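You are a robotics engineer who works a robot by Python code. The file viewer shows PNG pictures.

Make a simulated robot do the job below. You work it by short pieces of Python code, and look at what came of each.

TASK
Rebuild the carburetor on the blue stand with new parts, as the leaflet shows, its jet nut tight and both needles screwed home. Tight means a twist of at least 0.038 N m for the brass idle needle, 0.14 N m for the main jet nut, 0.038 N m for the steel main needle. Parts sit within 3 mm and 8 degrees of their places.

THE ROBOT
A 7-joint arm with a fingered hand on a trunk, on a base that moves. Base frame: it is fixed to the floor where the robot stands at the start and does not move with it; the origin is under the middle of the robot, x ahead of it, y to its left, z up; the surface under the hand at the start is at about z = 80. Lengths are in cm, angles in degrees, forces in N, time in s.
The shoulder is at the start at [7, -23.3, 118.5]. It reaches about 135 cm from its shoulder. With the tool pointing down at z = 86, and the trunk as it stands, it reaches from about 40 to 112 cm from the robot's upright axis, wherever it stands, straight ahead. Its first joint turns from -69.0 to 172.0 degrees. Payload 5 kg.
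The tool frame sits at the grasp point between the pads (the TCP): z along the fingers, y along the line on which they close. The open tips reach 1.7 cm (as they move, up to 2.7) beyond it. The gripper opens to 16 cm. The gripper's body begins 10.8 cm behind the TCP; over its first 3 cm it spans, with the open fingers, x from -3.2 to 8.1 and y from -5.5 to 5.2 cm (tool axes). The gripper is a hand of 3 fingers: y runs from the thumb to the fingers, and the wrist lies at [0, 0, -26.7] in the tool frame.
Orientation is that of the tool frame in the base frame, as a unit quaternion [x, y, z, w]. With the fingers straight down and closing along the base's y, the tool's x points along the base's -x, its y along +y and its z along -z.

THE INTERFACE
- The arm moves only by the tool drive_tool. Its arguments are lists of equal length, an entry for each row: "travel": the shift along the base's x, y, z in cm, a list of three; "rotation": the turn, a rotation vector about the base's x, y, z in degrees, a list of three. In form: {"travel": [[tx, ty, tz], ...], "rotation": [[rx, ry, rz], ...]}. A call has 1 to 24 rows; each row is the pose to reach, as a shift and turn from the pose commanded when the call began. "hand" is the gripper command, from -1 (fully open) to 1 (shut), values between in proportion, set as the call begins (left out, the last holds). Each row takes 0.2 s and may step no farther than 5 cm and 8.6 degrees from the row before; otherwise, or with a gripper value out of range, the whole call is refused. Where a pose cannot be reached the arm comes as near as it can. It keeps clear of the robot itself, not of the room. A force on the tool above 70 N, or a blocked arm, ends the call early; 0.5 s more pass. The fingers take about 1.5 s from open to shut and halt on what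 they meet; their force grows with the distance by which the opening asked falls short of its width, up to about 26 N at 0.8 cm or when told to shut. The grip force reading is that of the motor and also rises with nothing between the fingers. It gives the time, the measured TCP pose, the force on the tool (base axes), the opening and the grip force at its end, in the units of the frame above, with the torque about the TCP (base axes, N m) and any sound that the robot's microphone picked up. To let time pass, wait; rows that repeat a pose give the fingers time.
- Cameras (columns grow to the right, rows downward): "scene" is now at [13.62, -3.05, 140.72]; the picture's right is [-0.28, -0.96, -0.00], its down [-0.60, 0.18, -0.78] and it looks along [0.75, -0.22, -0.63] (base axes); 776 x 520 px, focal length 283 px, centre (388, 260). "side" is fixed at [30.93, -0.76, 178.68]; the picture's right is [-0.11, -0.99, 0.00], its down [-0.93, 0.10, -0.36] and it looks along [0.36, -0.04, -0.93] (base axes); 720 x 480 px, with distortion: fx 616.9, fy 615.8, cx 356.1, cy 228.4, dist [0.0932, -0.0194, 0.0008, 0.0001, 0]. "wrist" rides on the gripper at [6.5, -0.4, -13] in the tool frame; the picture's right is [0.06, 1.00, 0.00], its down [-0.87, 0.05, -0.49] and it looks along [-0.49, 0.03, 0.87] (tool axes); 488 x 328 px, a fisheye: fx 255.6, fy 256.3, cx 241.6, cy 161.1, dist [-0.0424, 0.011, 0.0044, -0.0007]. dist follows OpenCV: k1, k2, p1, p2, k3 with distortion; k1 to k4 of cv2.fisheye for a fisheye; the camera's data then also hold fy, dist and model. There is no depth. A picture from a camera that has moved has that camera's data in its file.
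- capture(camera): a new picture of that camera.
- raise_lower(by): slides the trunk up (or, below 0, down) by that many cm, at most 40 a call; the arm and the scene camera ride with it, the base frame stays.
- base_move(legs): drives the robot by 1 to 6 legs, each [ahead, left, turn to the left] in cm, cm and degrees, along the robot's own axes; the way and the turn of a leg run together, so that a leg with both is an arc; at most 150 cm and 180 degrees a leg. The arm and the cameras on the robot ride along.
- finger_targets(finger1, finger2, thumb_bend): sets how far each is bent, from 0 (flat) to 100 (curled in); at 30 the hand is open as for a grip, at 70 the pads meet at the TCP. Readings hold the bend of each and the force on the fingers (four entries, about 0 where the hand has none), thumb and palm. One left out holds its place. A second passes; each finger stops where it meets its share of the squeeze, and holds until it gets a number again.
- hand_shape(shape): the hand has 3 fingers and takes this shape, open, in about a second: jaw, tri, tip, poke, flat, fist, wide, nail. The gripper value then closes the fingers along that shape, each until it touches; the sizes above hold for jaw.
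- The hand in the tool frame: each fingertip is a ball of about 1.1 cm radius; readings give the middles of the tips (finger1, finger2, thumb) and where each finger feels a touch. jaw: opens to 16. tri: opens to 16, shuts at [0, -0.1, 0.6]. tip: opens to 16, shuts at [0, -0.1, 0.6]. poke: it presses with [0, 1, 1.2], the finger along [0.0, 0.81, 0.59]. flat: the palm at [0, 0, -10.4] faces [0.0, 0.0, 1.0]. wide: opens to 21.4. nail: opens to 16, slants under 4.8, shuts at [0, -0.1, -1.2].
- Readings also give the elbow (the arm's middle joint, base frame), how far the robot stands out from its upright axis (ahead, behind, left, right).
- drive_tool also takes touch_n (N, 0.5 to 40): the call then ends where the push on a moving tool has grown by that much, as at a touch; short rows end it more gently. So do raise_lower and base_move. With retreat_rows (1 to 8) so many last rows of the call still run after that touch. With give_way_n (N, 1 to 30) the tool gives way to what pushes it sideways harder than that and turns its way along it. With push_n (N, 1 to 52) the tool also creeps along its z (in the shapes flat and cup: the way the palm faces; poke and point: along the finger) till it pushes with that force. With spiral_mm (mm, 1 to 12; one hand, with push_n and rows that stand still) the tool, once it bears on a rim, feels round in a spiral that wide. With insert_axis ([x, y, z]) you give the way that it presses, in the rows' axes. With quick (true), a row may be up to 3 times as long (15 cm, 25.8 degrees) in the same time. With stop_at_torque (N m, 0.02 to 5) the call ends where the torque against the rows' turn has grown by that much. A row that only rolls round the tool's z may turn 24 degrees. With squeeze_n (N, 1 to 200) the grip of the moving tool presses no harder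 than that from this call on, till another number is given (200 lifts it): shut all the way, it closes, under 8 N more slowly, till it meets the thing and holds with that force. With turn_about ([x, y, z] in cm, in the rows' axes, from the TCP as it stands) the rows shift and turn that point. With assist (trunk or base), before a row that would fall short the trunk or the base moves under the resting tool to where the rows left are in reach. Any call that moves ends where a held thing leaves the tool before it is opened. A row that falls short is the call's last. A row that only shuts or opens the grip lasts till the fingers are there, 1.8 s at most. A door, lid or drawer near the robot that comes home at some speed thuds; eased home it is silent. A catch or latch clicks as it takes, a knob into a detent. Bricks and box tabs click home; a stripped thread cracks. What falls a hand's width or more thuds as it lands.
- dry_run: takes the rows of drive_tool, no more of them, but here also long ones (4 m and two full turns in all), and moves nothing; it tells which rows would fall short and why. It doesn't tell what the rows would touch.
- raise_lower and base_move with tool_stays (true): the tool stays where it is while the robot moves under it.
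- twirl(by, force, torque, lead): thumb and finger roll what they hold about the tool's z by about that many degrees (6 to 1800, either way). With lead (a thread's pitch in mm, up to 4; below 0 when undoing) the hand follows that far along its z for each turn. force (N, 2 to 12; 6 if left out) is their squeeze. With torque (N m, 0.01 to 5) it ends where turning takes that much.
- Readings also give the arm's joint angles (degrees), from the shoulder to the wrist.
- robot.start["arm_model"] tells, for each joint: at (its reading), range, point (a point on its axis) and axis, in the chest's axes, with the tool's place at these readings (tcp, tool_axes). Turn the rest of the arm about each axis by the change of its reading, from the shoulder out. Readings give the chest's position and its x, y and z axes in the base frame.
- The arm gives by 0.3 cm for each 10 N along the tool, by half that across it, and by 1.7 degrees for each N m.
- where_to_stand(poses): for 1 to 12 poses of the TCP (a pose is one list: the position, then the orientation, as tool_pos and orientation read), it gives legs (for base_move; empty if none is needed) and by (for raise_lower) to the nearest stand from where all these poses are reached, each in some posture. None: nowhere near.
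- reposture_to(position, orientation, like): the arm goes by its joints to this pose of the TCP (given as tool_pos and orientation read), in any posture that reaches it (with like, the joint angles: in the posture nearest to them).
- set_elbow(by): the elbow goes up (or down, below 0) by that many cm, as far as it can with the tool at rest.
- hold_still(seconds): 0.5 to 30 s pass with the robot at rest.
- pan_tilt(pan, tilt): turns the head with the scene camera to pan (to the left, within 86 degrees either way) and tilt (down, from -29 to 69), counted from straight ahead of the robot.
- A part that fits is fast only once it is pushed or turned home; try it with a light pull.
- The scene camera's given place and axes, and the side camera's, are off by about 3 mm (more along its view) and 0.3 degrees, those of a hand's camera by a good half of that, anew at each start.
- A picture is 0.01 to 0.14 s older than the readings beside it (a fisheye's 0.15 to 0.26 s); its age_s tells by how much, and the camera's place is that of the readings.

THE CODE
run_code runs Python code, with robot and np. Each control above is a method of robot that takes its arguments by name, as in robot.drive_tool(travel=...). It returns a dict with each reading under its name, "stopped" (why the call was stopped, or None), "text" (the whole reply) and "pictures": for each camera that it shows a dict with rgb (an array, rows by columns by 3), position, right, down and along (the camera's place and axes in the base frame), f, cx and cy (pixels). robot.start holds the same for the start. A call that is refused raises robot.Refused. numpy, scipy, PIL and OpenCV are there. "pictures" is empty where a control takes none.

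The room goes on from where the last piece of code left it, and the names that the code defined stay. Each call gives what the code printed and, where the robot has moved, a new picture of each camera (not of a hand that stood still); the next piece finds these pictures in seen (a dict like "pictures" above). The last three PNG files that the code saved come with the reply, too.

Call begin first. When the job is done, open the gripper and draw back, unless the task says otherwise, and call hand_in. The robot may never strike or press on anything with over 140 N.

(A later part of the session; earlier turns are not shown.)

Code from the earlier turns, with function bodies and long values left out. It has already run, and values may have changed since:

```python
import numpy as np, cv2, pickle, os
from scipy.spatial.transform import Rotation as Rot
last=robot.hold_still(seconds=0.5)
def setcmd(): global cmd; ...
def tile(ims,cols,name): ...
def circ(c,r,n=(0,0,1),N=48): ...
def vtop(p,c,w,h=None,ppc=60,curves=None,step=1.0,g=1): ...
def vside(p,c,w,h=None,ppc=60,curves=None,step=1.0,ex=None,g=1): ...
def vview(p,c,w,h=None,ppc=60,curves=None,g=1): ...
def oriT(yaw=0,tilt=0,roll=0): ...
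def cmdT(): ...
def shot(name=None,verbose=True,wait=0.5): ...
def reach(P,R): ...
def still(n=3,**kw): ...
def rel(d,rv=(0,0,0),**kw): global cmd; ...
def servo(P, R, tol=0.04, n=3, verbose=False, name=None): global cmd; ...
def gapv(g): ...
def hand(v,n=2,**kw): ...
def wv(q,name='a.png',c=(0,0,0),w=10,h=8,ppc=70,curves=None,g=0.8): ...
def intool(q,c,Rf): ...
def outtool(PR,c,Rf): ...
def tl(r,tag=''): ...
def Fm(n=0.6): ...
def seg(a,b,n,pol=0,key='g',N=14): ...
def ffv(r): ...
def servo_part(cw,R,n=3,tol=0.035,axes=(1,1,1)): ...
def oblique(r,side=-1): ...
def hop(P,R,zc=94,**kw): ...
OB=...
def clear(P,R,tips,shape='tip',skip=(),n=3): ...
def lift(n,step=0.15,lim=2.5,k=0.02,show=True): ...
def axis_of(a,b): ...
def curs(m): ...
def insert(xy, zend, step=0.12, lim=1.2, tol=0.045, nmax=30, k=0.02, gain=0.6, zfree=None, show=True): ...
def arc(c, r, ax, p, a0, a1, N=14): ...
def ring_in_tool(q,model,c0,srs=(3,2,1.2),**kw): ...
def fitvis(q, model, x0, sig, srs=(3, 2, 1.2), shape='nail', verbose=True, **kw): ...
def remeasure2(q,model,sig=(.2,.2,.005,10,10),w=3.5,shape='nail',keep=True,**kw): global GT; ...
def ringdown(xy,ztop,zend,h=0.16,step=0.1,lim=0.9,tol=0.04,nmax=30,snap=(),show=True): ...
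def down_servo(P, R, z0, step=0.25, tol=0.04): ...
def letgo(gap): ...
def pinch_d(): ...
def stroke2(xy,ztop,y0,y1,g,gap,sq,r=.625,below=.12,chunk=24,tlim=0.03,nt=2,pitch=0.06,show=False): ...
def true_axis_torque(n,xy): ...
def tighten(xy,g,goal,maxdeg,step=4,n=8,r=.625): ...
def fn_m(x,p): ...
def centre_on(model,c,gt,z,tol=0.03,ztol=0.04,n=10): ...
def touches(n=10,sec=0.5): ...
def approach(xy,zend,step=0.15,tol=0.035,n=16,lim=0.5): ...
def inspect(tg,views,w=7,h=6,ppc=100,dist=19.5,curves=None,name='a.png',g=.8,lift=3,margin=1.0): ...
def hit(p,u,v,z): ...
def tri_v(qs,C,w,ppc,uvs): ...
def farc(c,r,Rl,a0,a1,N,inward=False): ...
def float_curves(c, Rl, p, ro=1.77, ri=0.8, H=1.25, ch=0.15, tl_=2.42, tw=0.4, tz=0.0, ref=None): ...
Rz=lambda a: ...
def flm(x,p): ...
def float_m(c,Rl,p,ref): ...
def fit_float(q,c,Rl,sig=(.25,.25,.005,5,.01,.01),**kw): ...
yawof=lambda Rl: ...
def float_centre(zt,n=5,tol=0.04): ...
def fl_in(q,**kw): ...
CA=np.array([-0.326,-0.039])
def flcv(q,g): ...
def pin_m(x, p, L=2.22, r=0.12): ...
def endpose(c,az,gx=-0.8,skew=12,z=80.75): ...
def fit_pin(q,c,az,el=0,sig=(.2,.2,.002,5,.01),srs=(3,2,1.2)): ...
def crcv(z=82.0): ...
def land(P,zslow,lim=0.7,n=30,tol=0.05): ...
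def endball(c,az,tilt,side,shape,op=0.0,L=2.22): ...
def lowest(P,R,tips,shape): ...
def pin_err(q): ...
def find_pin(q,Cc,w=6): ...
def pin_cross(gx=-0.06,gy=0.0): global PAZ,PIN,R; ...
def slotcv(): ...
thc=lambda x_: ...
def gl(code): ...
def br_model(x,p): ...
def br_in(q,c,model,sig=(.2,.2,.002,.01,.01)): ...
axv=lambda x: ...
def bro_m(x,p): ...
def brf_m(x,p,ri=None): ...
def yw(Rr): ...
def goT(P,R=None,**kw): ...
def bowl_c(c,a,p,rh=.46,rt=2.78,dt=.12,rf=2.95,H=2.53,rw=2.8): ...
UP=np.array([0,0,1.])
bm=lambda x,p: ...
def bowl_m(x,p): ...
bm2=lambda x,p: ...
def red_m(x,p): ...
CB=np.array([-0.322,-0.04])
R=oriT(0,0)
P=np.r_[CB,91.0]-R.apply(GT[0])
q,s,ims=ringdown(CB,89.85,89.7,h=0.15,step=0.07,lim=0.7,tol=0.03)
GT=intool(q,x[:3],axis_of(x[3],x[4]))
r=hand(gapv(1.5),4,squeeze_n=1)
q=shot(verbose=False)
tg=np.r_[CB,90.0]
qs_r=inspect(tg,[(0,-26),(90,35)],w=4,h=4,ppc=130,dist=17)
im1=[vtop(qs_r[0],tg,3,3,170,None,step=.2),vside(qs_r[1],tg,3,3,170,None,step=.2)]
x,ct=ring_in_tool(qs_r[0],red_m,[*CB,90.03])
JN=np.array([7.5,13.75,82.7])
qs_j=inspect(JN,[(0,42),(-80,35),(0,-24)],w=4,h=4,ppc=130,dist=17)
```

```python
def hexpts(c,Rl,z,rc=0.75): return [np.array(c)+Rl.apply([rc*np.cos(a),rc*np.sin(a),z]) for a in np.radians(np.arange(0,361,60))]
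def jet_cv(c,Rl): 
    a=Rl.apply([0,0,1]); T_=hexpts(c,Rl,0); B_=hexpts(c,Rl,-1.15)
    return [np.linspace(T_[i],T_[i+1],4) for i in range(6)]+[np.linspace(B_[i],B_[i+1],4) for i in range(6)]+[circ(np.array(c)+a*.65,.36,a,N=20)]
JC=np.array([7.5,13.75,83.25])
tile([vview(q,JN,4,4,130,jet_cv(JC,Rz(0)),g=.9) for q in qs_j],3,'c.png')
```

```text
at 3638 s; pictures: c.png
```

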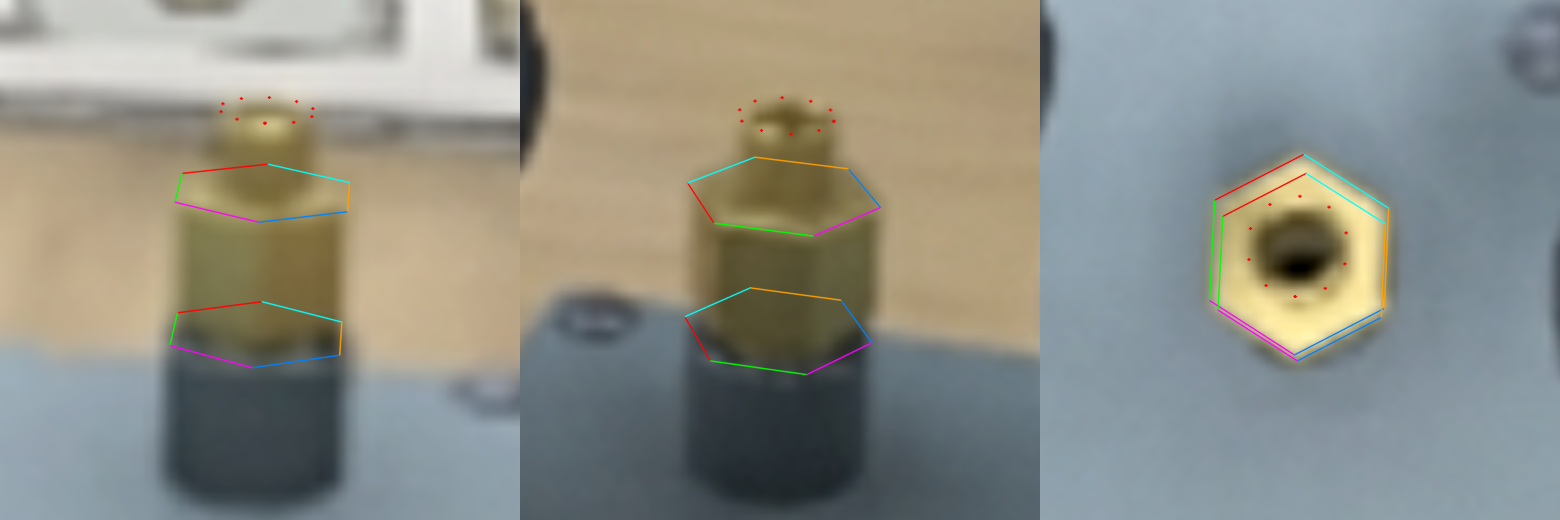

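```python
def jet_m0(c,Rl,p,ref):
    c=np.array(c,float); a=Rl.apply([0,0,1]); T_=hexpts(c,Rl,-0.02); B_=hexpts(c,Rl,-0.97); out=[]; v=p['position']-ref[0]; v=ref[1].inv().apply(v); v=v[:2]/np.linalg.norm(v[:2])
    for i in range(6):
        an=np.radians(30+60*i); n0=np.array([np.cos(an),np.sin(an)]); n=Rl.apply([*n0,0]); E=T_ if n0@v<0.15 else B_
        out.append(seg(E[i]+(E[i+1]-E[i])*.15,E[i]+(E[i+1]-E[i])*.85,n,-1,'yel',8))
    return out+[arc(c+a*.62,.27,a,p,-100,100,14)+(1,'g')]
def fit_jet(q,c,Rl,sig=(.2,.2,.002,4,.01,.01),shape='nail',**kw):
    ref=(np.array(c),Rl); mk=lambda x:Rot.from_rotvec([x[4],x[5],x[3]],degrees=True)*Rl
    x,m=fitvis(q,lambda x,p:jet_m0(x[:3],mk(x),p,ref),[*c,0,0,0],sig,shape=shape,verbose=False,**kw); Rl=mk(x); g_=intool(q,x[:3],Rl)
    print('  jet',x[:3].round(2),'yaw',round(yawof(Rl),1),'in tool',g_[0].round(2),q['nf']); return x[:3],Rl,curs(m(x,q)),g_
c,Rl,cv,g_=fit_jet(qs_j[2],JC,Rz(0)); JC=c.copy(); JY=yawof(Rl)
hand(gapv(1.2),4,squeeze_n=5); R=oriT(180+JY,0); gJ=np.array([0,0.4,-1.33]); P=JC-R.apply(gJ)
print(clear(P,R,last['fingertips'],'nail',skip=('jet',)),clear(P,R,last['fingertips'],'nail'),reach(P,R))
hop(P+[0,0,4],R,zc=89); q=servo(P+[0,0,2.6],R,n=2,tol=0.05); c,Rl,cv,g_=fit_jet(q,JC,Rz(JY)); ims=[wv(q,None,c=(0,0.4,1.3),w=5,h=5,ppc=120,curves=cv)]
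q,h_=down_servo(P,R,0,step=0.3); print(h_,q['true'][0]-P); tl(last); c,Rl,cv,g_=fit_jet(q,JC,Rz(JY))
ims.append(wv(q,None,c=(0,0.4,-1.3),w=5,h=5,ppc=120,curves=cv)); tile(ims,2,'a.png')
```

```text
jet [ 7.49 13.74 83.25] yaw 0.1 in tool [-1.57  0.01  1.28] 9
[(2.04, 'cradle2', 'f2'), (2.21, 'p3', 'th'), (2.22, 'p3s', 'th')] [(0.08, 'jet', 'f1'), (0.4, 'jets', 'f1'), (2.04, 'cradle2', 'f2')] (array([ 48.,  23., -54.,  86., -84., -47., 172.]), np.False_, np.float64(0.0))
  jet [ 7.48 13.74 83.25] yaw 2.0 in tool [-0.02  0.43  1.22] 27
False [-0.05  -0.021  0.028]
 t 3658.3 z 81.94 gap 1.18 gf 0.0 ff [0.1, 0.1, 0.0] touch None 
  jet [ 7.46 13.71 83.25] yaw 0.0 in tool [ 0.02  0.41 -1.3 ] 16
at 3658 s; pictures: scene, wrist, side, a.png
```

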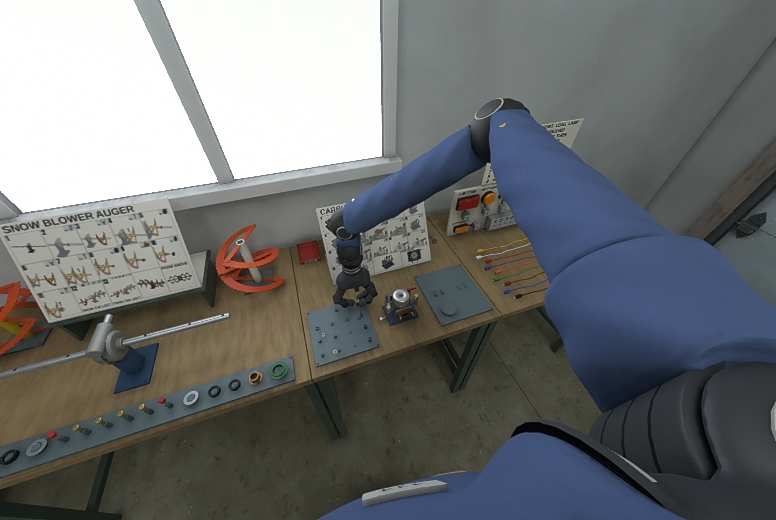

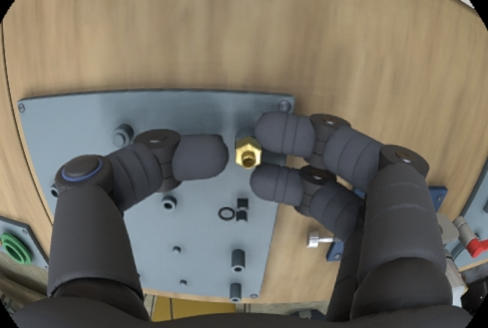

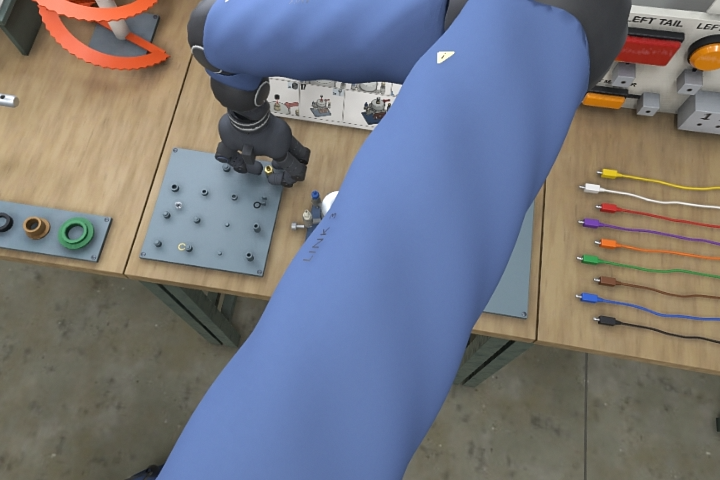

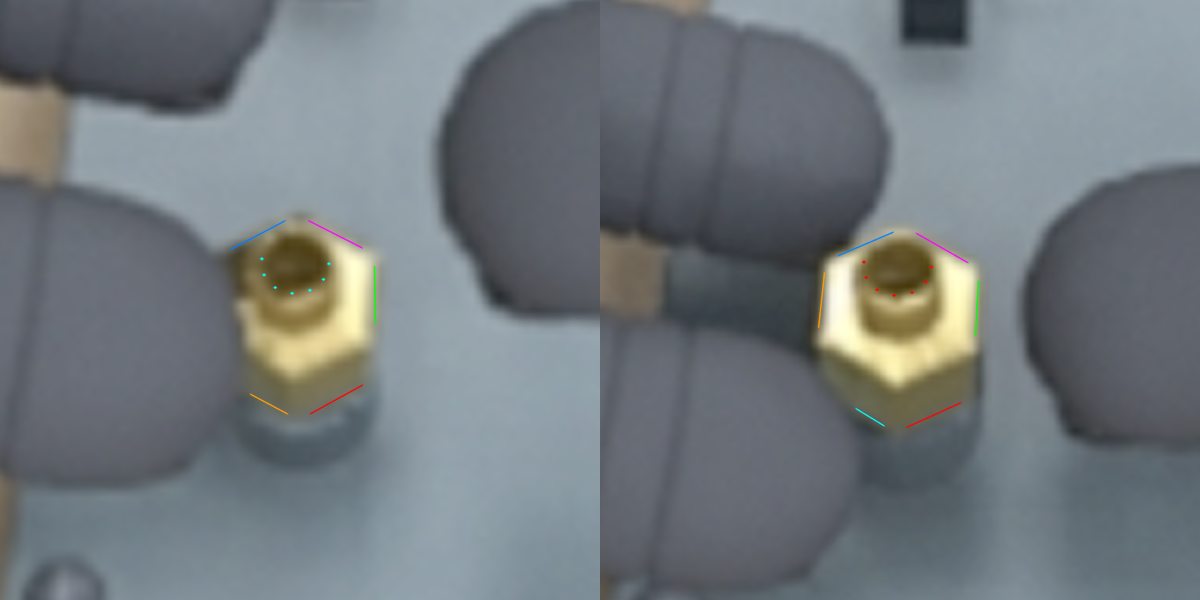

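```python
r=still(8,hand=1,squeeze_n=6); tl(r); print(r['fingertips'],Fm(0.6).round(1))
for i in range(3):
    F=Fm(0.6)
    if np.abs(F[:2]).max()<0.7: break
    rel(np.r_[F[:2]*0.02,0]); print(F.round(1))
q=shot(verbose=False); c,Rl,cv,GT=fit_jet(q,JC,Rz(JY)); ims=[wv(q,None,c=(0,0.4,-1.3),w=5,h=5,ppc=120,curves=cv)]
ok=lift(10,0.2); print(ok,touches(3),last['fingertips'])
q=shot(verbose=False); c,Rl=outtool(q['true'],*GT); c,Rl,cv,g_=fit_jet(q,c,Rl,sig=(.2,.2,.002,4,3,3)); print(Rl.apply([0,0,1]))
ims.append(wv(q,None,c=(0,0.4,-1.3),w=5,h=5,ppc=120,curves=cv)); tile(ims,2,'a.png')
```

```text
t 3660.7 z 81.93 gap 0.05 gf 5.8 ff [1.9, 2.0, 3.1] touch [[0.75, 0.48, -1.21], [-0.59, 0.42, -1.23], [-0.05, -0.2, -1.3]] 
[[1.48, 1.03, -1.2], [-1.47, 0.92, -1.15], [-0.01, -1.21, -1.42]] [ 0.3 -0.4  0. ]
  jet [ 7.33 13.62 83.25] yaw 0.7 in tool [-0.11  0.51 -1.31] 17
0 [ 7.52 14.07 82.06] F [ 0.1  0.1 -0.2] [1.9 2.  3. ] gap 0.05   
1 [ 7.25 14.14 82.29] F [ 0.1 -0.   0. ] [1.9 1.9 3. ] gap 0.05   
2 [ 7.28 14.17 82.42] F [ 0.3 -0.1 -0.1] [1.9 2.1 3.1] gap 0.05   
3 [ 7.42 14.18 82.59] F [-0.1  0.1 -0.7] [1.9 2.1 3. ] gap 0.05   
4 [ 7.36 14.15 82.72] F [-0.3  0.1 -0.2] [1.9 2.1 3.1] gap 0.05   
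5 [ 7.37 14.22 82.92] F [ 0.1 -0.1 -0.1] [1.9 2.  3. ] gap 0.05   
6 [ 7.34 14.13 83.26] F [-0.1  0.1 -0.3] [1.9 2.3 3.3] gap 0.06   
7 [ 7.34 14.24 83.36] F [ 0.1  0.  -0.1] [2.  2.5 3.3] gap 0.06   
8 [ 7.4  14.23 83.64] F [-0.1  0.1 -0.2] [2.  2.4 3.3] gap 0.06   
9 [ 7.31 14.13 83.67] F [-0.3 -0.1 -0.4] [2.6 2.3 3.8] gap 0.0   
True (array([[ 0.693,  0.537, -1.203],
       [-0.717,  0.407, -1.193],
       [-0.007, -0.233, -1.293]]), array([2.533, 2.333, 3.7  ])) [[1.5, 0.9, -1.24], [-1.46, 0.79, -1.14], [-0.01, -1.21, -1.42]]
  jet [ 7.34 13.67 85.09] yaw 2.7 in tool [-0.1   0.48 -1.31] 25
[ 0.021 -0.065  0.998]
at 3675 s; pictures: scene, wrist, side, a.png
```

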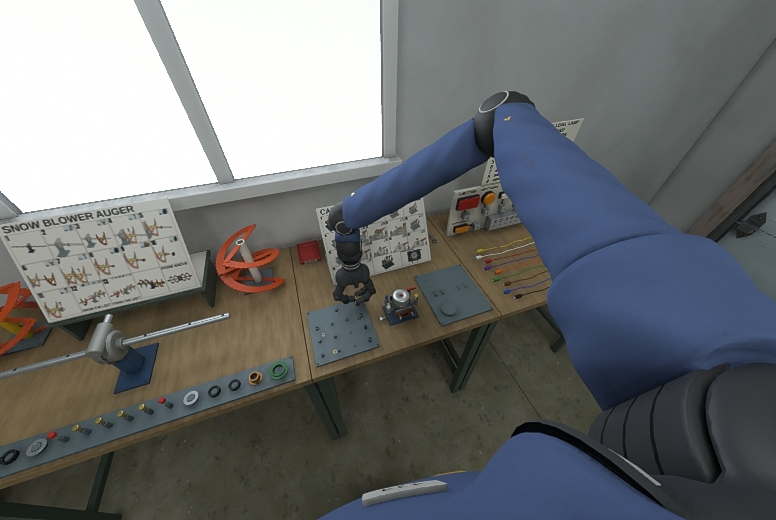

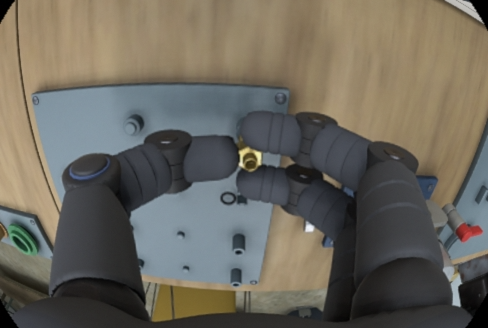

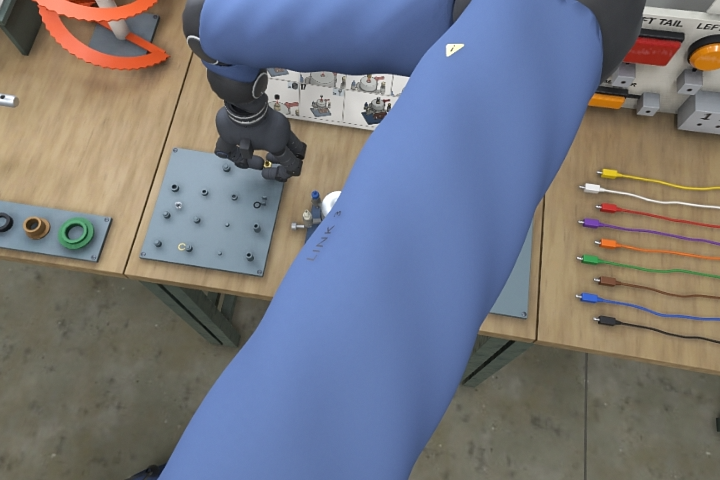

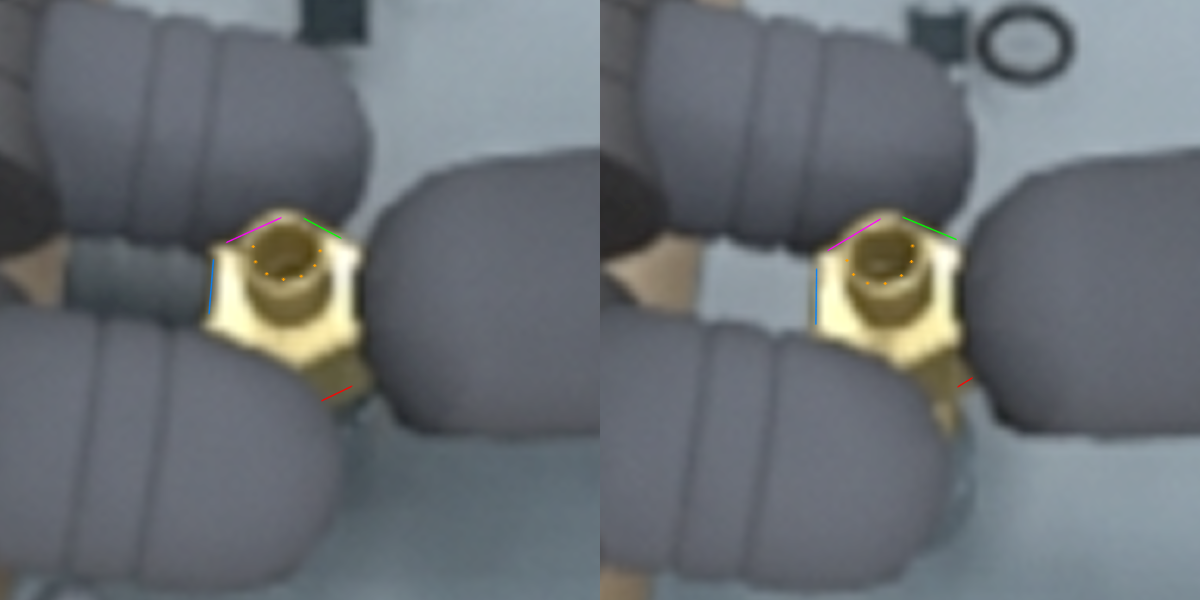

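```python
still(2,squeeze_n=4,hand=1); GT=(np.array([-0.07,0.46,-1.31]),GT[1])
q,s,hs=insert([7.42,13.68],83.27,step=0.2,lim=0.9); print(s); tl(last)
```

```text
0 e [-0.04 -0.04] z 84.95 F [0.3 0.3 0.1] [2.6 2.3 3.7]   
1 e [-0.01 -0.05] z 84.72 F [ 0.  -0.1 -0.3] [2.5 2.3 3.7]   
2 e [ 0.02 -0.05] z 84.61 F [ 0.2 -0.3 -0.3] [2.5 2.3 3.8]   
3 e [ 0.06 -0.  ] z 84.46 F [-0.  -0.2 -0.3] [2.6 2.2 3.7]   
4 e [-0.01  0.06] z 84.29 F [0.3 0.1 1.5] [2.8 2.5 3.8]   
force
 t 3681.8 z 82.97 gap 0.0 gf 3.9 ff [2.8, 2.5, 3.8] touch [[0.88, 0.56, -1.25], [-0.59, 0.49, -1.25], [-0.04, -0.22, -1.28]]
at 3682 s; pictures: scene, wrist, side
```

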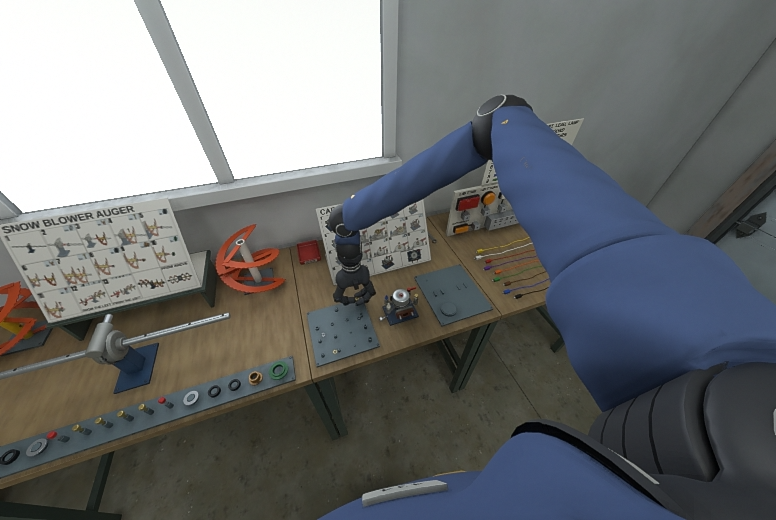

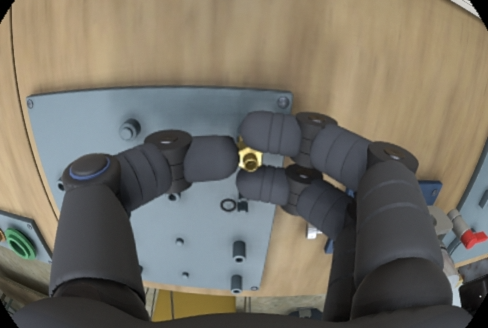

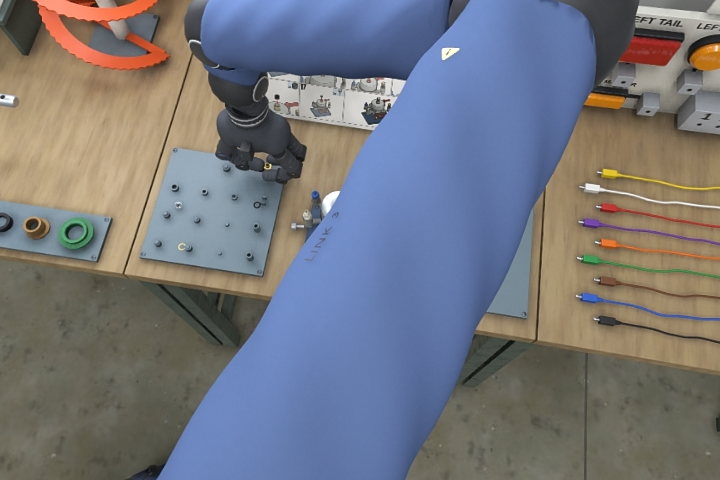

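```python
rel((0,0,0.15)); q,s=approach([7.33,13.63],84.42) if 0 else (None,None)
q=servo_part(np.array([7.33,13.63,84.45]),cmdT()[1],n=3)
q,s,hs=insert([7.33,13.63],83.27,step=0.12,lim=0.9); print(s); tl(last)
wv(q,'a.png',c=(0,0.4,-1.3),w=5,h=5,ppc=120);
```

```text
part [ 7.388 13.482 84.514] n 27
  part [ 7.319 13.557 84.466] n 26
  part [ 7.309 13.729 84.507] n 24
  part [ 7.25  13.588 84.361] n 24
0 e [-0.   -0.03] z 84.22 F [-0.3  0.2 -0.3] [2.7 2.4 3.6]   
1 e [0.03 0.03] z 84.17 F [ 0.   0.1 -0.4] [2.6 2.4 3.6]   
2 e [-0.08  0.  ] z 84.02 F [ 0.  -0.1 -0.3] [2.8 2.4 3.5]   
3 e [0.06 0.02] z 83.87 F [-0.1 -0.  -0.4] [2.7 2.4 3.6]   
4 e [-0.04  0.  ] z 83.71 F [ 0.   0.  -0.5] [2.6 2.4 3.6]   
5 e [0.   0.05] z 83.66 F [0.2 0.1 0.5] [2.7 2.5 3.5]   
6 e [-0.01 -0.01] z 83.51 F [-0.1  0.  -0.2] [2.7 2.5 3.6]   
7 e [0.04 0.04] z 83.46 F [-0.  -0.5 -0.4] [2.7 2.5 3.5]   
8 e [-0.06  0.01] z 83.31 F [ 0.  -0.5 -0.2] [2.8 2.5 3.5]   
9 e [0.09 0.03] z 83.27 F [-0.4  0.1  0.2] [2.7 2.5 3.5]   
end
 t 3697.6 z 82.04 gap 0.0 gf 4.3 ff [2.7, 2.5, 3.5] touch [[0.71, 0.49, -1.15], [-0.68, 0.45, -1.26], [-0.03, -0.24, -1.28]]
at 3698 s; pictures: scene, wrist, side, a.png
```

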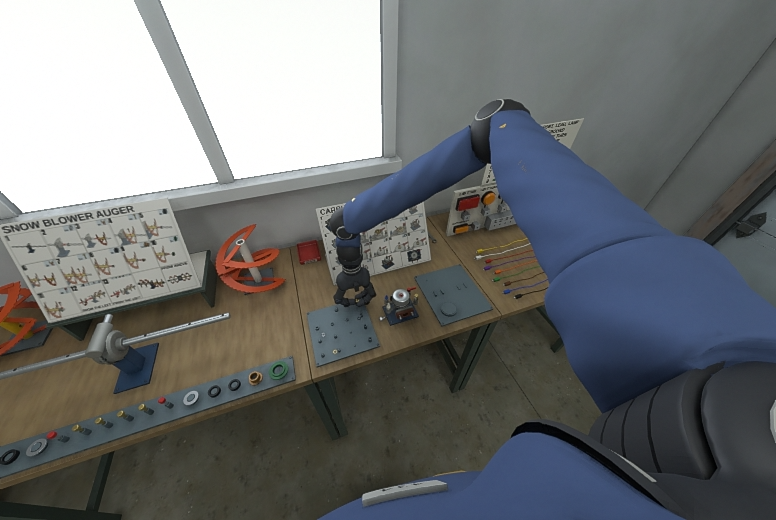

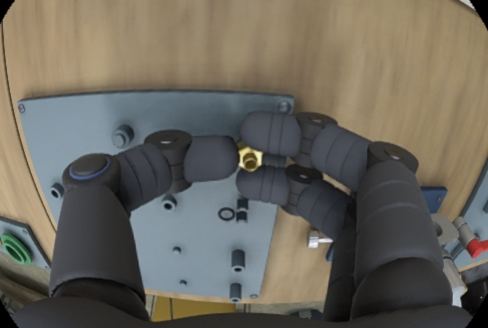

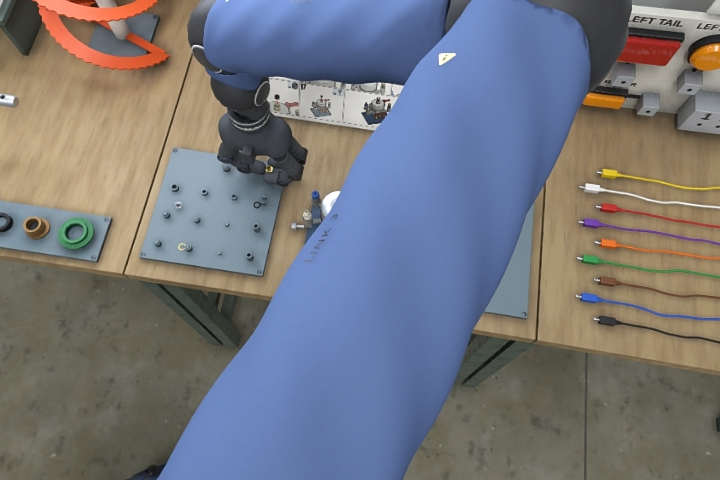

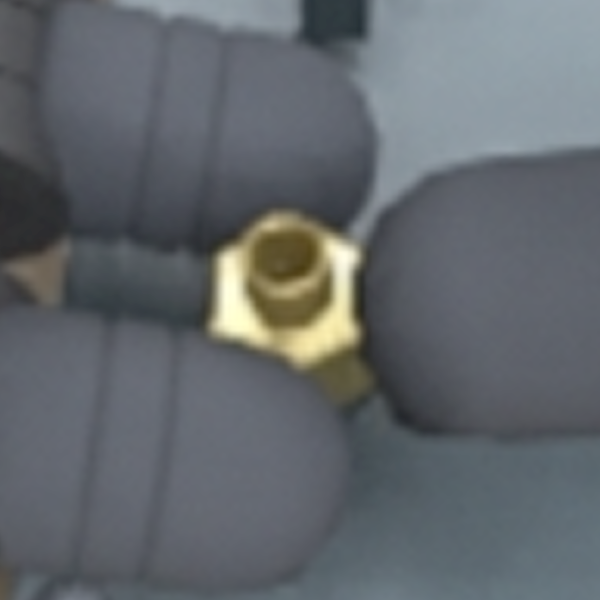

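```python
r=letgo(1.3); tl(r); rel((0,0,0.8)); rel((0,0,1.2)); hand(gapv(2.4),3); q=shot(verbose=False)
c,Rl,cv,g_=fit_jet(q,[7.47,13.72,83.25],Rz(2),sig=(.2,.2,.002,8,3,3)); JC=c.copy(); JY=yawof(Rl); print(Rl.apply([0,0,1])); ims=[wv(q,None,c=(0,0.4,0.7),w=5,h=5,ppc=120,curves=cv)]
gO,dyO=oblique(0.65); SK=np.degrees(np.arctan2(1.5,dyO)); print(gO,dyO,SK)
def jetR(psi,roll=2.5):
    R_=oriT(psi,0); u_=R_.apply([-1.5,dyO,0]); u_/=np.linalg.norm(u_); return Rot.from_rotvec(np.cross(u_,UP)*np.radians(roll))*R_
gJ=np.array([gO[0],gO[1],-1.28]); R=jetR(JY+120+SK); print((R.apply([-1.5,1.4,-1.2])-R.apply([0,-1.5,-1.35])))
P=JC-[0,0,0.17]-R.apply(gJ); hand(gapv(1.5),3,squeeze_n=5); print(clear(P,R,last['fingertips'],'nail'))
goT(P+[0,0,2.6],R); q=servo(P+[0,0,2.2],R,n=2,tol=0.05); c,Rl,cv,g_=fit_jet(q,JC,Rz(JY))
q,h_=down_servo(P,R,0,step=0.3); print(h_,q['true'][0]-P); tl(last)
for i in range(5):
    c,Rl,cv,g_=fit_jet(q,JC,Rz(JY)); e=c-[0,0,.17]-(q['true'][0]+q['true'][1].apply(gJ))
    if np.abs(e[:2]).max()<0.04: break
    rel(e*0.7); q=shot(verbose=False)
ims.append(wv(q,None,c=(-.8,0,-1.3),w=5,h=5,ppc=120,curves=cv)); tile(ims,2,'a.png')
```

```text
t 3699.4 z 82.05 gap 1.33 gf 0.1 ff [0.0, 0.0, 0.1] touch None 
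  jet [ 7.48 13.78 83.25] yaw -0.3 in tool [0.1  0.23 0.71] 26
[ 0.003 -0.002  1.   ]
[-0.775 -0.001  0.55 ] 2.883140648667699 27.486426250381285
[-2.835 -1.626 -0.007]
[(0.18, 'jet', 'th'), (0.5, 'jets', 'th'), (2.03, 'cradle2', 'f2')]
  jet [ 7.48 13.8  83.25] yaw -0.9 in tool [-0.74 -0.16  0.74] 16
False [-0.009 -0.002 -0.012]
 t 3717.2 z 81.81 gap 1.58 gf 0.0 ff [0.1, 0.0, 0.0] touch None 
  jet [ 7.52 13.8  83.25] yaw -0.2 in tool [-0.76 -0.04 -1.46] 7
  jet [ 7.49 13.81 83.25] yaw -0.5 in tool [-0.86 -0.06 -1.46] 9
  jet [ 7.5  13.8  83.25] yaw -1.5 in tool [-0.79 -0.02 -1.48] 9
at 3719 s; pictures: scene, wrist, side, a.png
```

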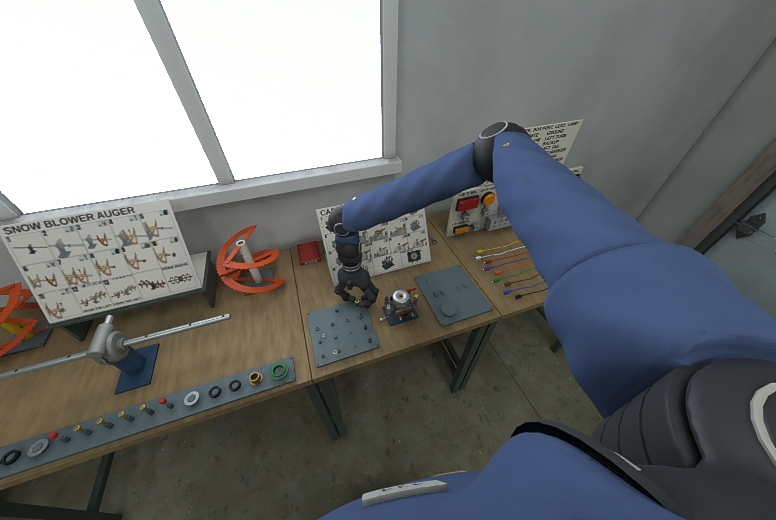

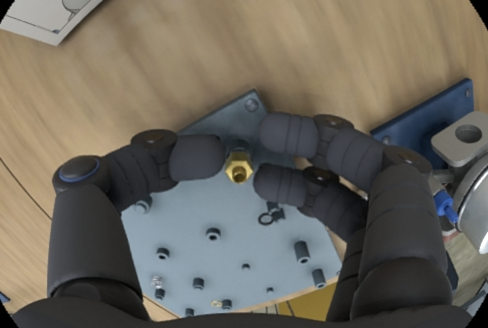

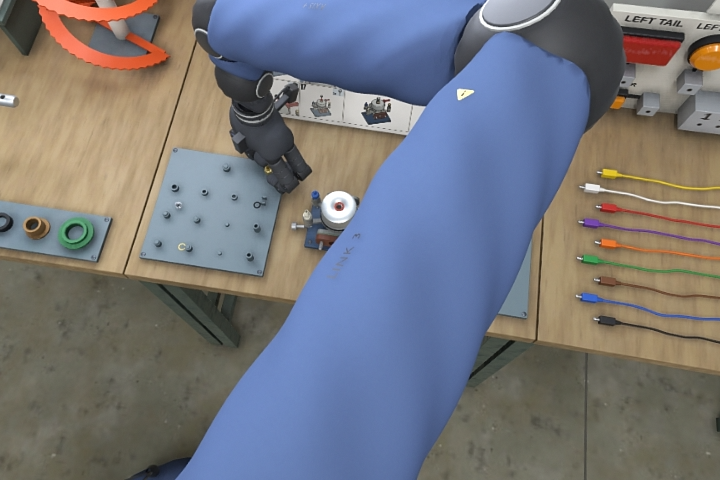

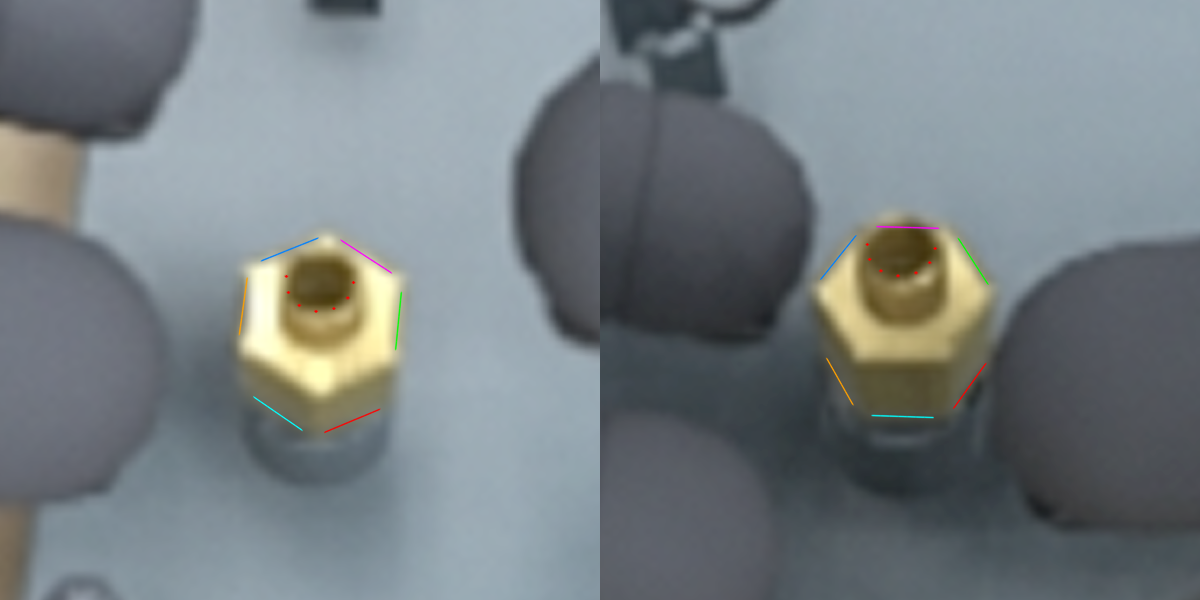

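```python
r=still(8,hand=1,squeeze_n=7); tl(r); print(r['fingertips'],Fm(0.6).round(1))
q=shot(verbose=False); c,Rl,cv,GT=fit_jet(q,JC,Rz(JY),sig=(.2,.2,.002,4,3,3)); print(Rl.apply([0,0,1])); ims=[wv(q,None,c=(-.8,0,-1.0),w=4,h=4,ppc=150,curves=cv)]
ok=lift(9,0.22,show=False); rel((0,0,1.5)); print(ok,touches(3),last['fingertips'])
q=shot(verbose=False); c,Rl=outtool(q['true'],*GT); c,Rl,cv,g_=fit_jet(q,c,Rl,sig=(.2,.2,.002,4,3,3)); print(Rl.apply([0,0,1]))
a=Rl.apply([0,0,1]); ims.append(wv(q,None,c=(-.8,0,-1.0),w=4,h=4,ppc=150,curves=cv+[circ(c-a*2.2,.39,a,N=24)])); tile(ims,2,'a.png')
```

```text
t 3721.0 z 81.73 gap 0.44 gf 6.9 ff [0.1, 4.3, 5.4] touch [None, [-1.01, 0.61, -0.65], [-0.68, -0.68, -0.7]] 
[[1.49, 0.84, -1.29], [-1.56, 1.32, -1.13], [0.0, -1.47, -1.32]] [ 1.   0.7 -0. ]
  jet [ 7.45 13.77 83.25] yaw -2.4 in tool [-0.8   0.03 -1.48] 14
[-0.001 -0.021  1.   ]
True (array([[   nan,    nan,    nan],
       [-1.093,  0.563, -1.183],
       [-0.477, -0.623, -1.327]]), array([0.033, 5.033, 5.067])) [[1.58, 0.68, -1.31], [-1.56, 1.32, -1.15], [0.0, -1.41, -1.46]]
  jet [ 7.54 13.77 86.79] yaw -4.9 in tool [-0.82  0.06 -1.48] 15
[ 0.012 -0.019  1.   ]
at 3735 s; pictures: scene, wrist, side, a.png
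```

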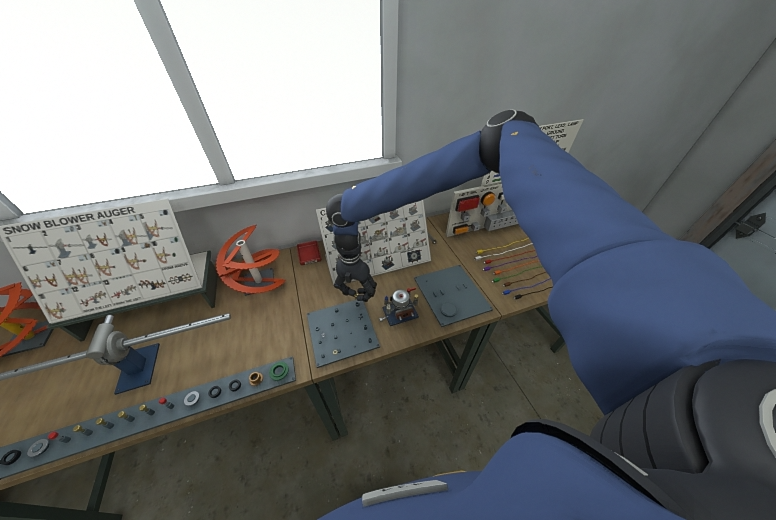

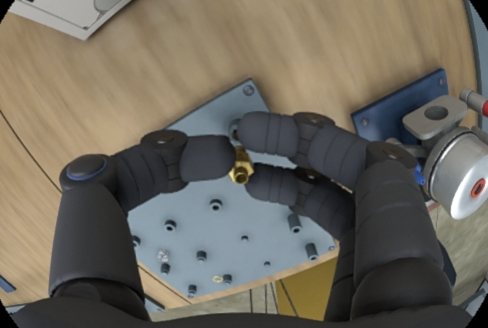

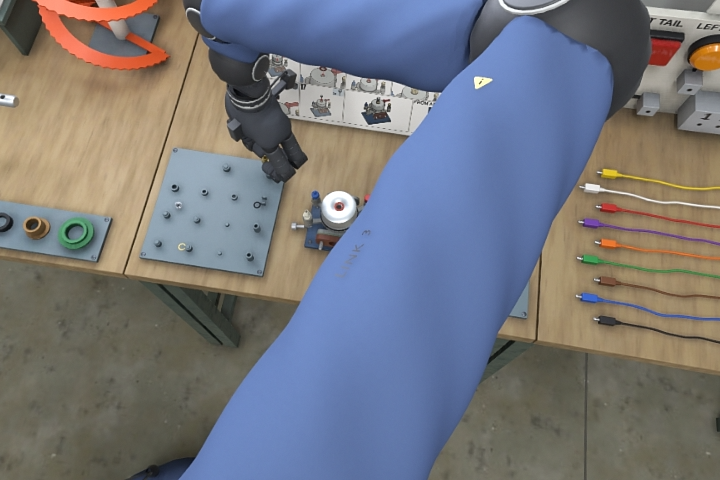

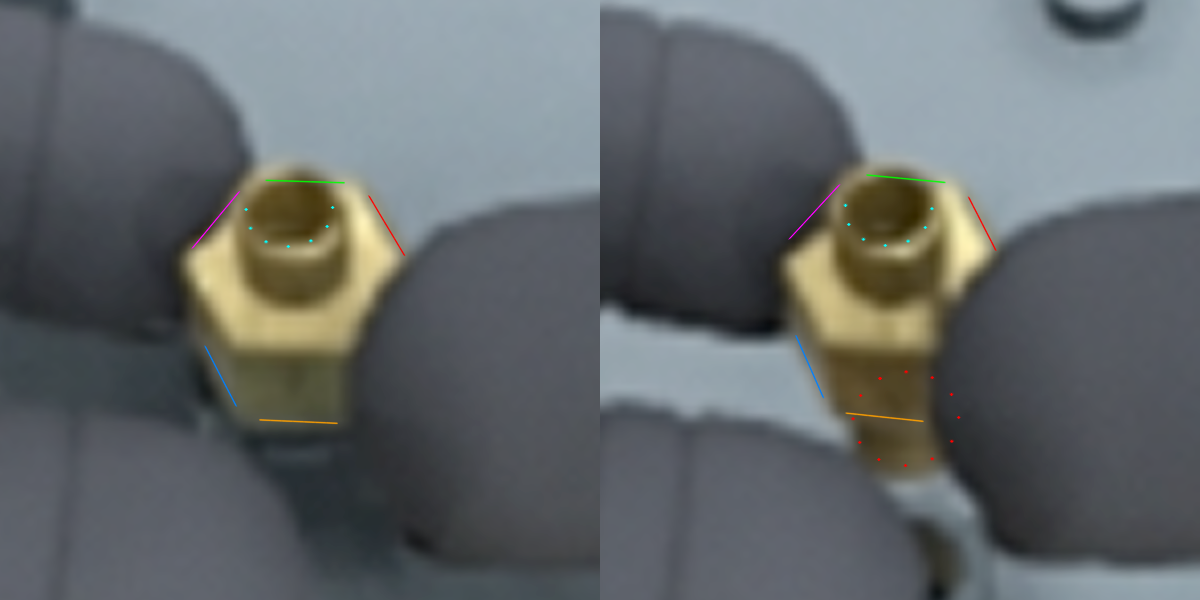

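```python
for k in('jet','jets'): OB.pop(k)
OB['holdJ']=(7.5,13.75,.72,82.1)
GT=(np.array([-0.81,0.05,-1.48]),g_[1]*Rot.identity()); up_t=(jetR(JY+120+SK).inv().apply(UP)); print(up_t,GT[1].apply([0,0,1]))
# take the nut's axis as it stood in the holder
Rw_=outtool((np.zeros(3),cmdT()[1]),*GT)[1]; GT=(GT[0],cmdT()[1].inv()*Rz(yawof(Rw_)))
R=Rz(196-yw(cmdT()[1]))*cmdT()[1]; W0=np.array([-0.305,-0.065]); P=np.r_[W0,93.3]-R.apply(GT[0]); print(reach(P,R))
goT(np.r_[cmdT()[0][:2],92.8],step=1.2); goT(np.r_[P[:2],92.8],R,step=1.5); tl(last)
q=servo_part(np.r_[W0,92.8],R,n=3); c,Rl=outtool(q['true'],*GT); c,Rl,cv,g_=fit_jet(q,c,Rl,sig=(.2,.2,.002,4,3,3)); a=Rl.apply([0,0,1]); print(a)
ims=[wv(q,None,c=(-.8,0,-0.3),w=4,h=4,ppc=150,curves=cv+[circ(c-a*2.4,.39,a,N=24),circ([-0.285,-0.097,89.97],.79,N=32)])]
q,s,hs=insert(W0,92.05,step=0.1,lim=0.7,tol=0.03); print(s,hs)
ims.append(wv(q,None,c=(-.8,0,-0.3),w=4,h=4,ppc=150,curves=[circ([-0.285,-0.097,89.97],.79,N=32)])); tile(ims,2,'a.png')
```

```text
[-0.02   0.039 -0.999] [ 0.002  0.051 -0.999]
(array([  92.,   44., -115.,  109.,  -69.,   -7., -133.]), np.True_, np.float64(14.7))
 t 3739.8 z 92.99 gap 0.29 gf 6.7 ff [0.1, 5.2, 5.1] touch [None, [-1.15, 0.66, -1.22], [-0.57, -0.59, -1.32]] 
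  part [-0.342 -0.181 92.894] n 8
  part [-0.247 -0.065 92.744] n 9
  part [-0.384 -0.108 92.754] n 10
  part [-0.33  -0.091 92.8  ] n 10
  jet [-0.31 -0.06 92.8 ] yaw 48.1 in tool [-0.78  0.03 -1.48] 10
[-0.003 -0.045  0.999]
0 e [ 0.   -0.01] z 92.74 F [-0.2 -0.   0.2] [0.  5.2 5.1]   
1 e [0.11 0.03] z 92.71 F [-0.1  0.  -0. ] [0.1 5.2 5. ]   
2 e [ 0.02 -0.02] z 92.66 F [-0.4  0.1 -0.1] [0.  5.1 5.1]   
3 e [ 0.04 -0.07] z 92.61 F [-0.1 -0.2 -0.2] [0.1 5.  5. ]   
4 e [-0.02  0.01] z 92.55 F [-0.2 -0.1 -0.1] [0.  5.  5.1]   
5 e [-0.01  0.09] z 92.43 F [ 0.1 -0.2 -0.6] [0.  5.1 5.1]   
6 e [-0.03  0.08] z 92.42 F [-0.1  0.2 -0. ] [0.  5.2 5.2]   
7 e [ 0.01 -0.05] z 92.41 F [ 0.3 -0.2 -0.5] [0.  5.  5.1]   
8 e [ 0.   -0.06] z 92.42 F [ 0.1  0.2 -0.1] [0.  5.  5.1]   
9 e [-0.03  0.04] z 92.23 F [ 0.5 -0.6 -0. ] [0.  5.7 5.7]   
10 e [0.01 0.08] z 92.18 F [ 0.1  0.3 -0.1] [0.  5.6 5.7]   
11 e [ 0.02 -0.07] z 92.16 F [ 0.1  0.1 -0.2] [0.  5.6 5.6]   
12 e [ 0.03 -0.05] z 92.17 F [ 0.3  0.2 -0. ] [0.1 5.6 5.6]   
13 e [-0.08 -0.01] z 92.08 F [ 0.2 -0.1 -0.1] [0.  5.7 5.6]   
14 e [-0.01  0.02] z 92.11 F [-0.3  0.1 -0. ] [0.  5.6 5.5]   
15 e [0.06 0.06] z 92.0 F [-0.4 -0.2 -0.7] [0.  5.6 5.6]   
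end []
at 3763 s; pictures: scene, wrist, side, a.png
```

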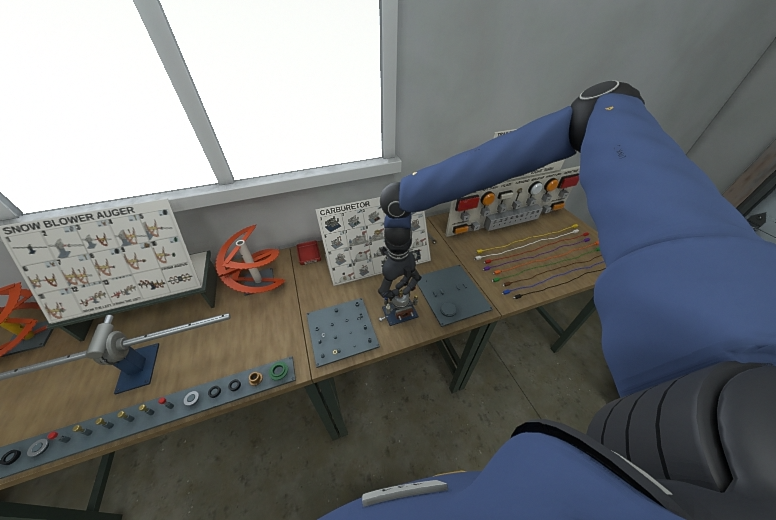

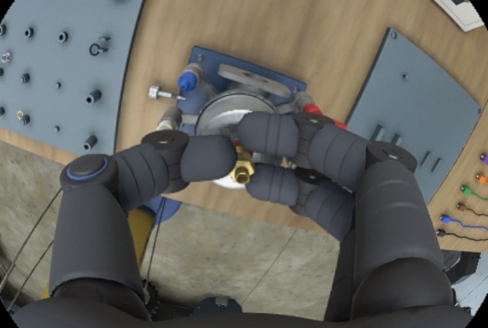

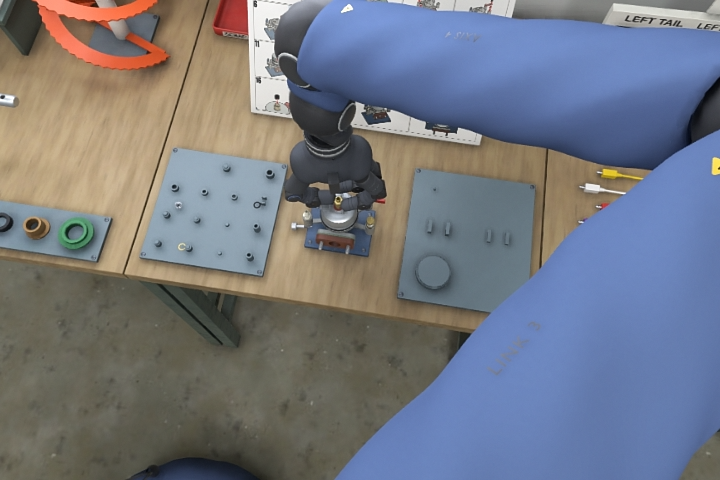

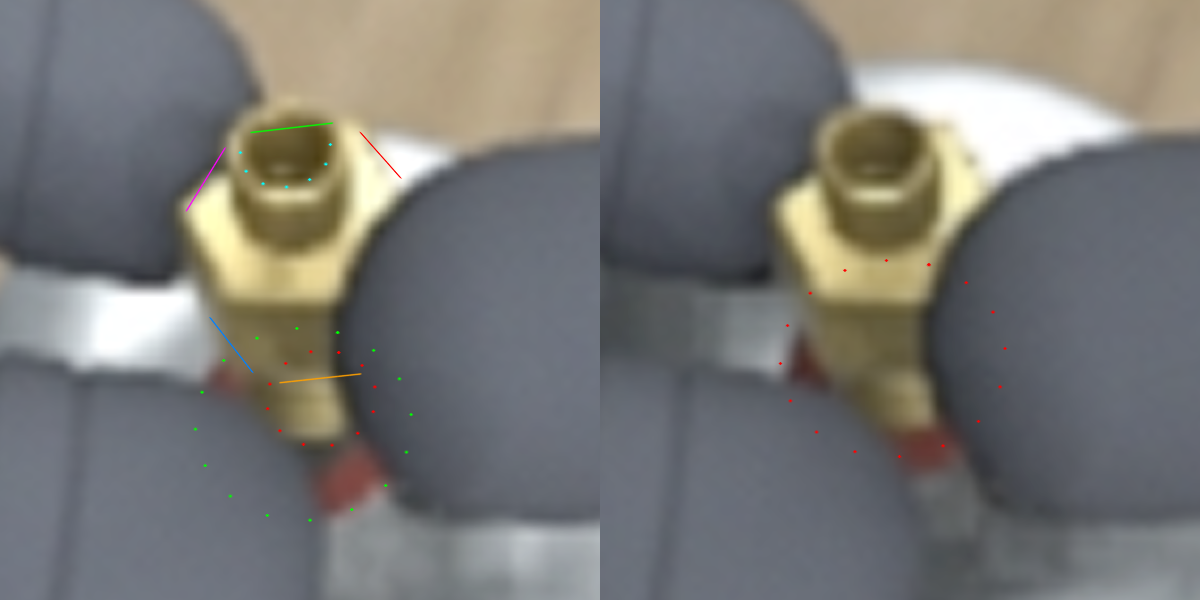

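```python
q,s,hs=insert(CA,90.9,step=0.1,lim=1.0,tol=0.04); print(s,hs); tl(last)
c,Rl=outtool(q['true'],*GT); c,Rl,cv,g_=fit_jet(q,c,Rl,sig=(.2,.2,.002,4,3,3))
wv(q,'a.png',c=(-.8,0,-0.6),w=4,h=4,ppc=150,curves=cv+[circ([*CA,89.97],.79,N=32)]);
```

```text
0 e [0.08 0.03] z 92.01 F [-0.  -0.5 -0.3] [0.1 5.2 5.2]   
1 e [-0.   -0.02] z 91.96 F [-0.1 -0.2 -0.1] [0.  5.1 5.2]   
2 e [0.04 0.  ] z 91.9 F [0. 0. 0.] [0.1 5.3 5.3]   
3 e [-0.06 -0.09] z 91.78 F [-0.1  0.   0. ] [0.  5.3 5.2]   
4 e [0.03 0.03] z 91.84 F [-0.3 -0.   0.2] [0.  5.3 5.2]   
5 e [-0.08 -0.01] z 91.65 F [-0.1 -0.5 -0.4] [0.  5.1 5.1]   
6 e [-0.08 -0.01] z 91.65 F [-0.  -0.  -0.3] [0.1 5.2 5.3]   
7 e [0.07 0.01] z 91.71 F [-0.1  0.2 -0.4] [0.1 5.3 5.2]   
8 e [ 0.   -0.04] z 91.58 F [ 0.2 -0.1 -0. ] [0.1 5.3 5.2]   
9 e [ 0.03 -0.07] z 91.45 F [ 0.1  0.3 -0.1] [0.  5.3 5.3]   
10 e [ 0.06 -0.05] z 91.29 F [-0.1 -1.3 -0.2] [0.  2.5 1.3]   
11 e [ 0.06 -0.01] z 91.3 F [-0.2 -1.8  1.5] [0.1 4.5 2.7]   
force []
 t 3777.2 z 89.81 gap 0.06 gf 8.1 ff [0.1, 4.5, 2.7] touch [None, [-1.24, 0.55, -0.98], [-0.47, -0.37, -1.01]] 
  jet [-0.36 -0.12 91.3 ] yaw 43.6 in tool [-0.92  0.1  -1.48] 8
at 3777 s; pictures: scene, wrist, side, a.png
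```

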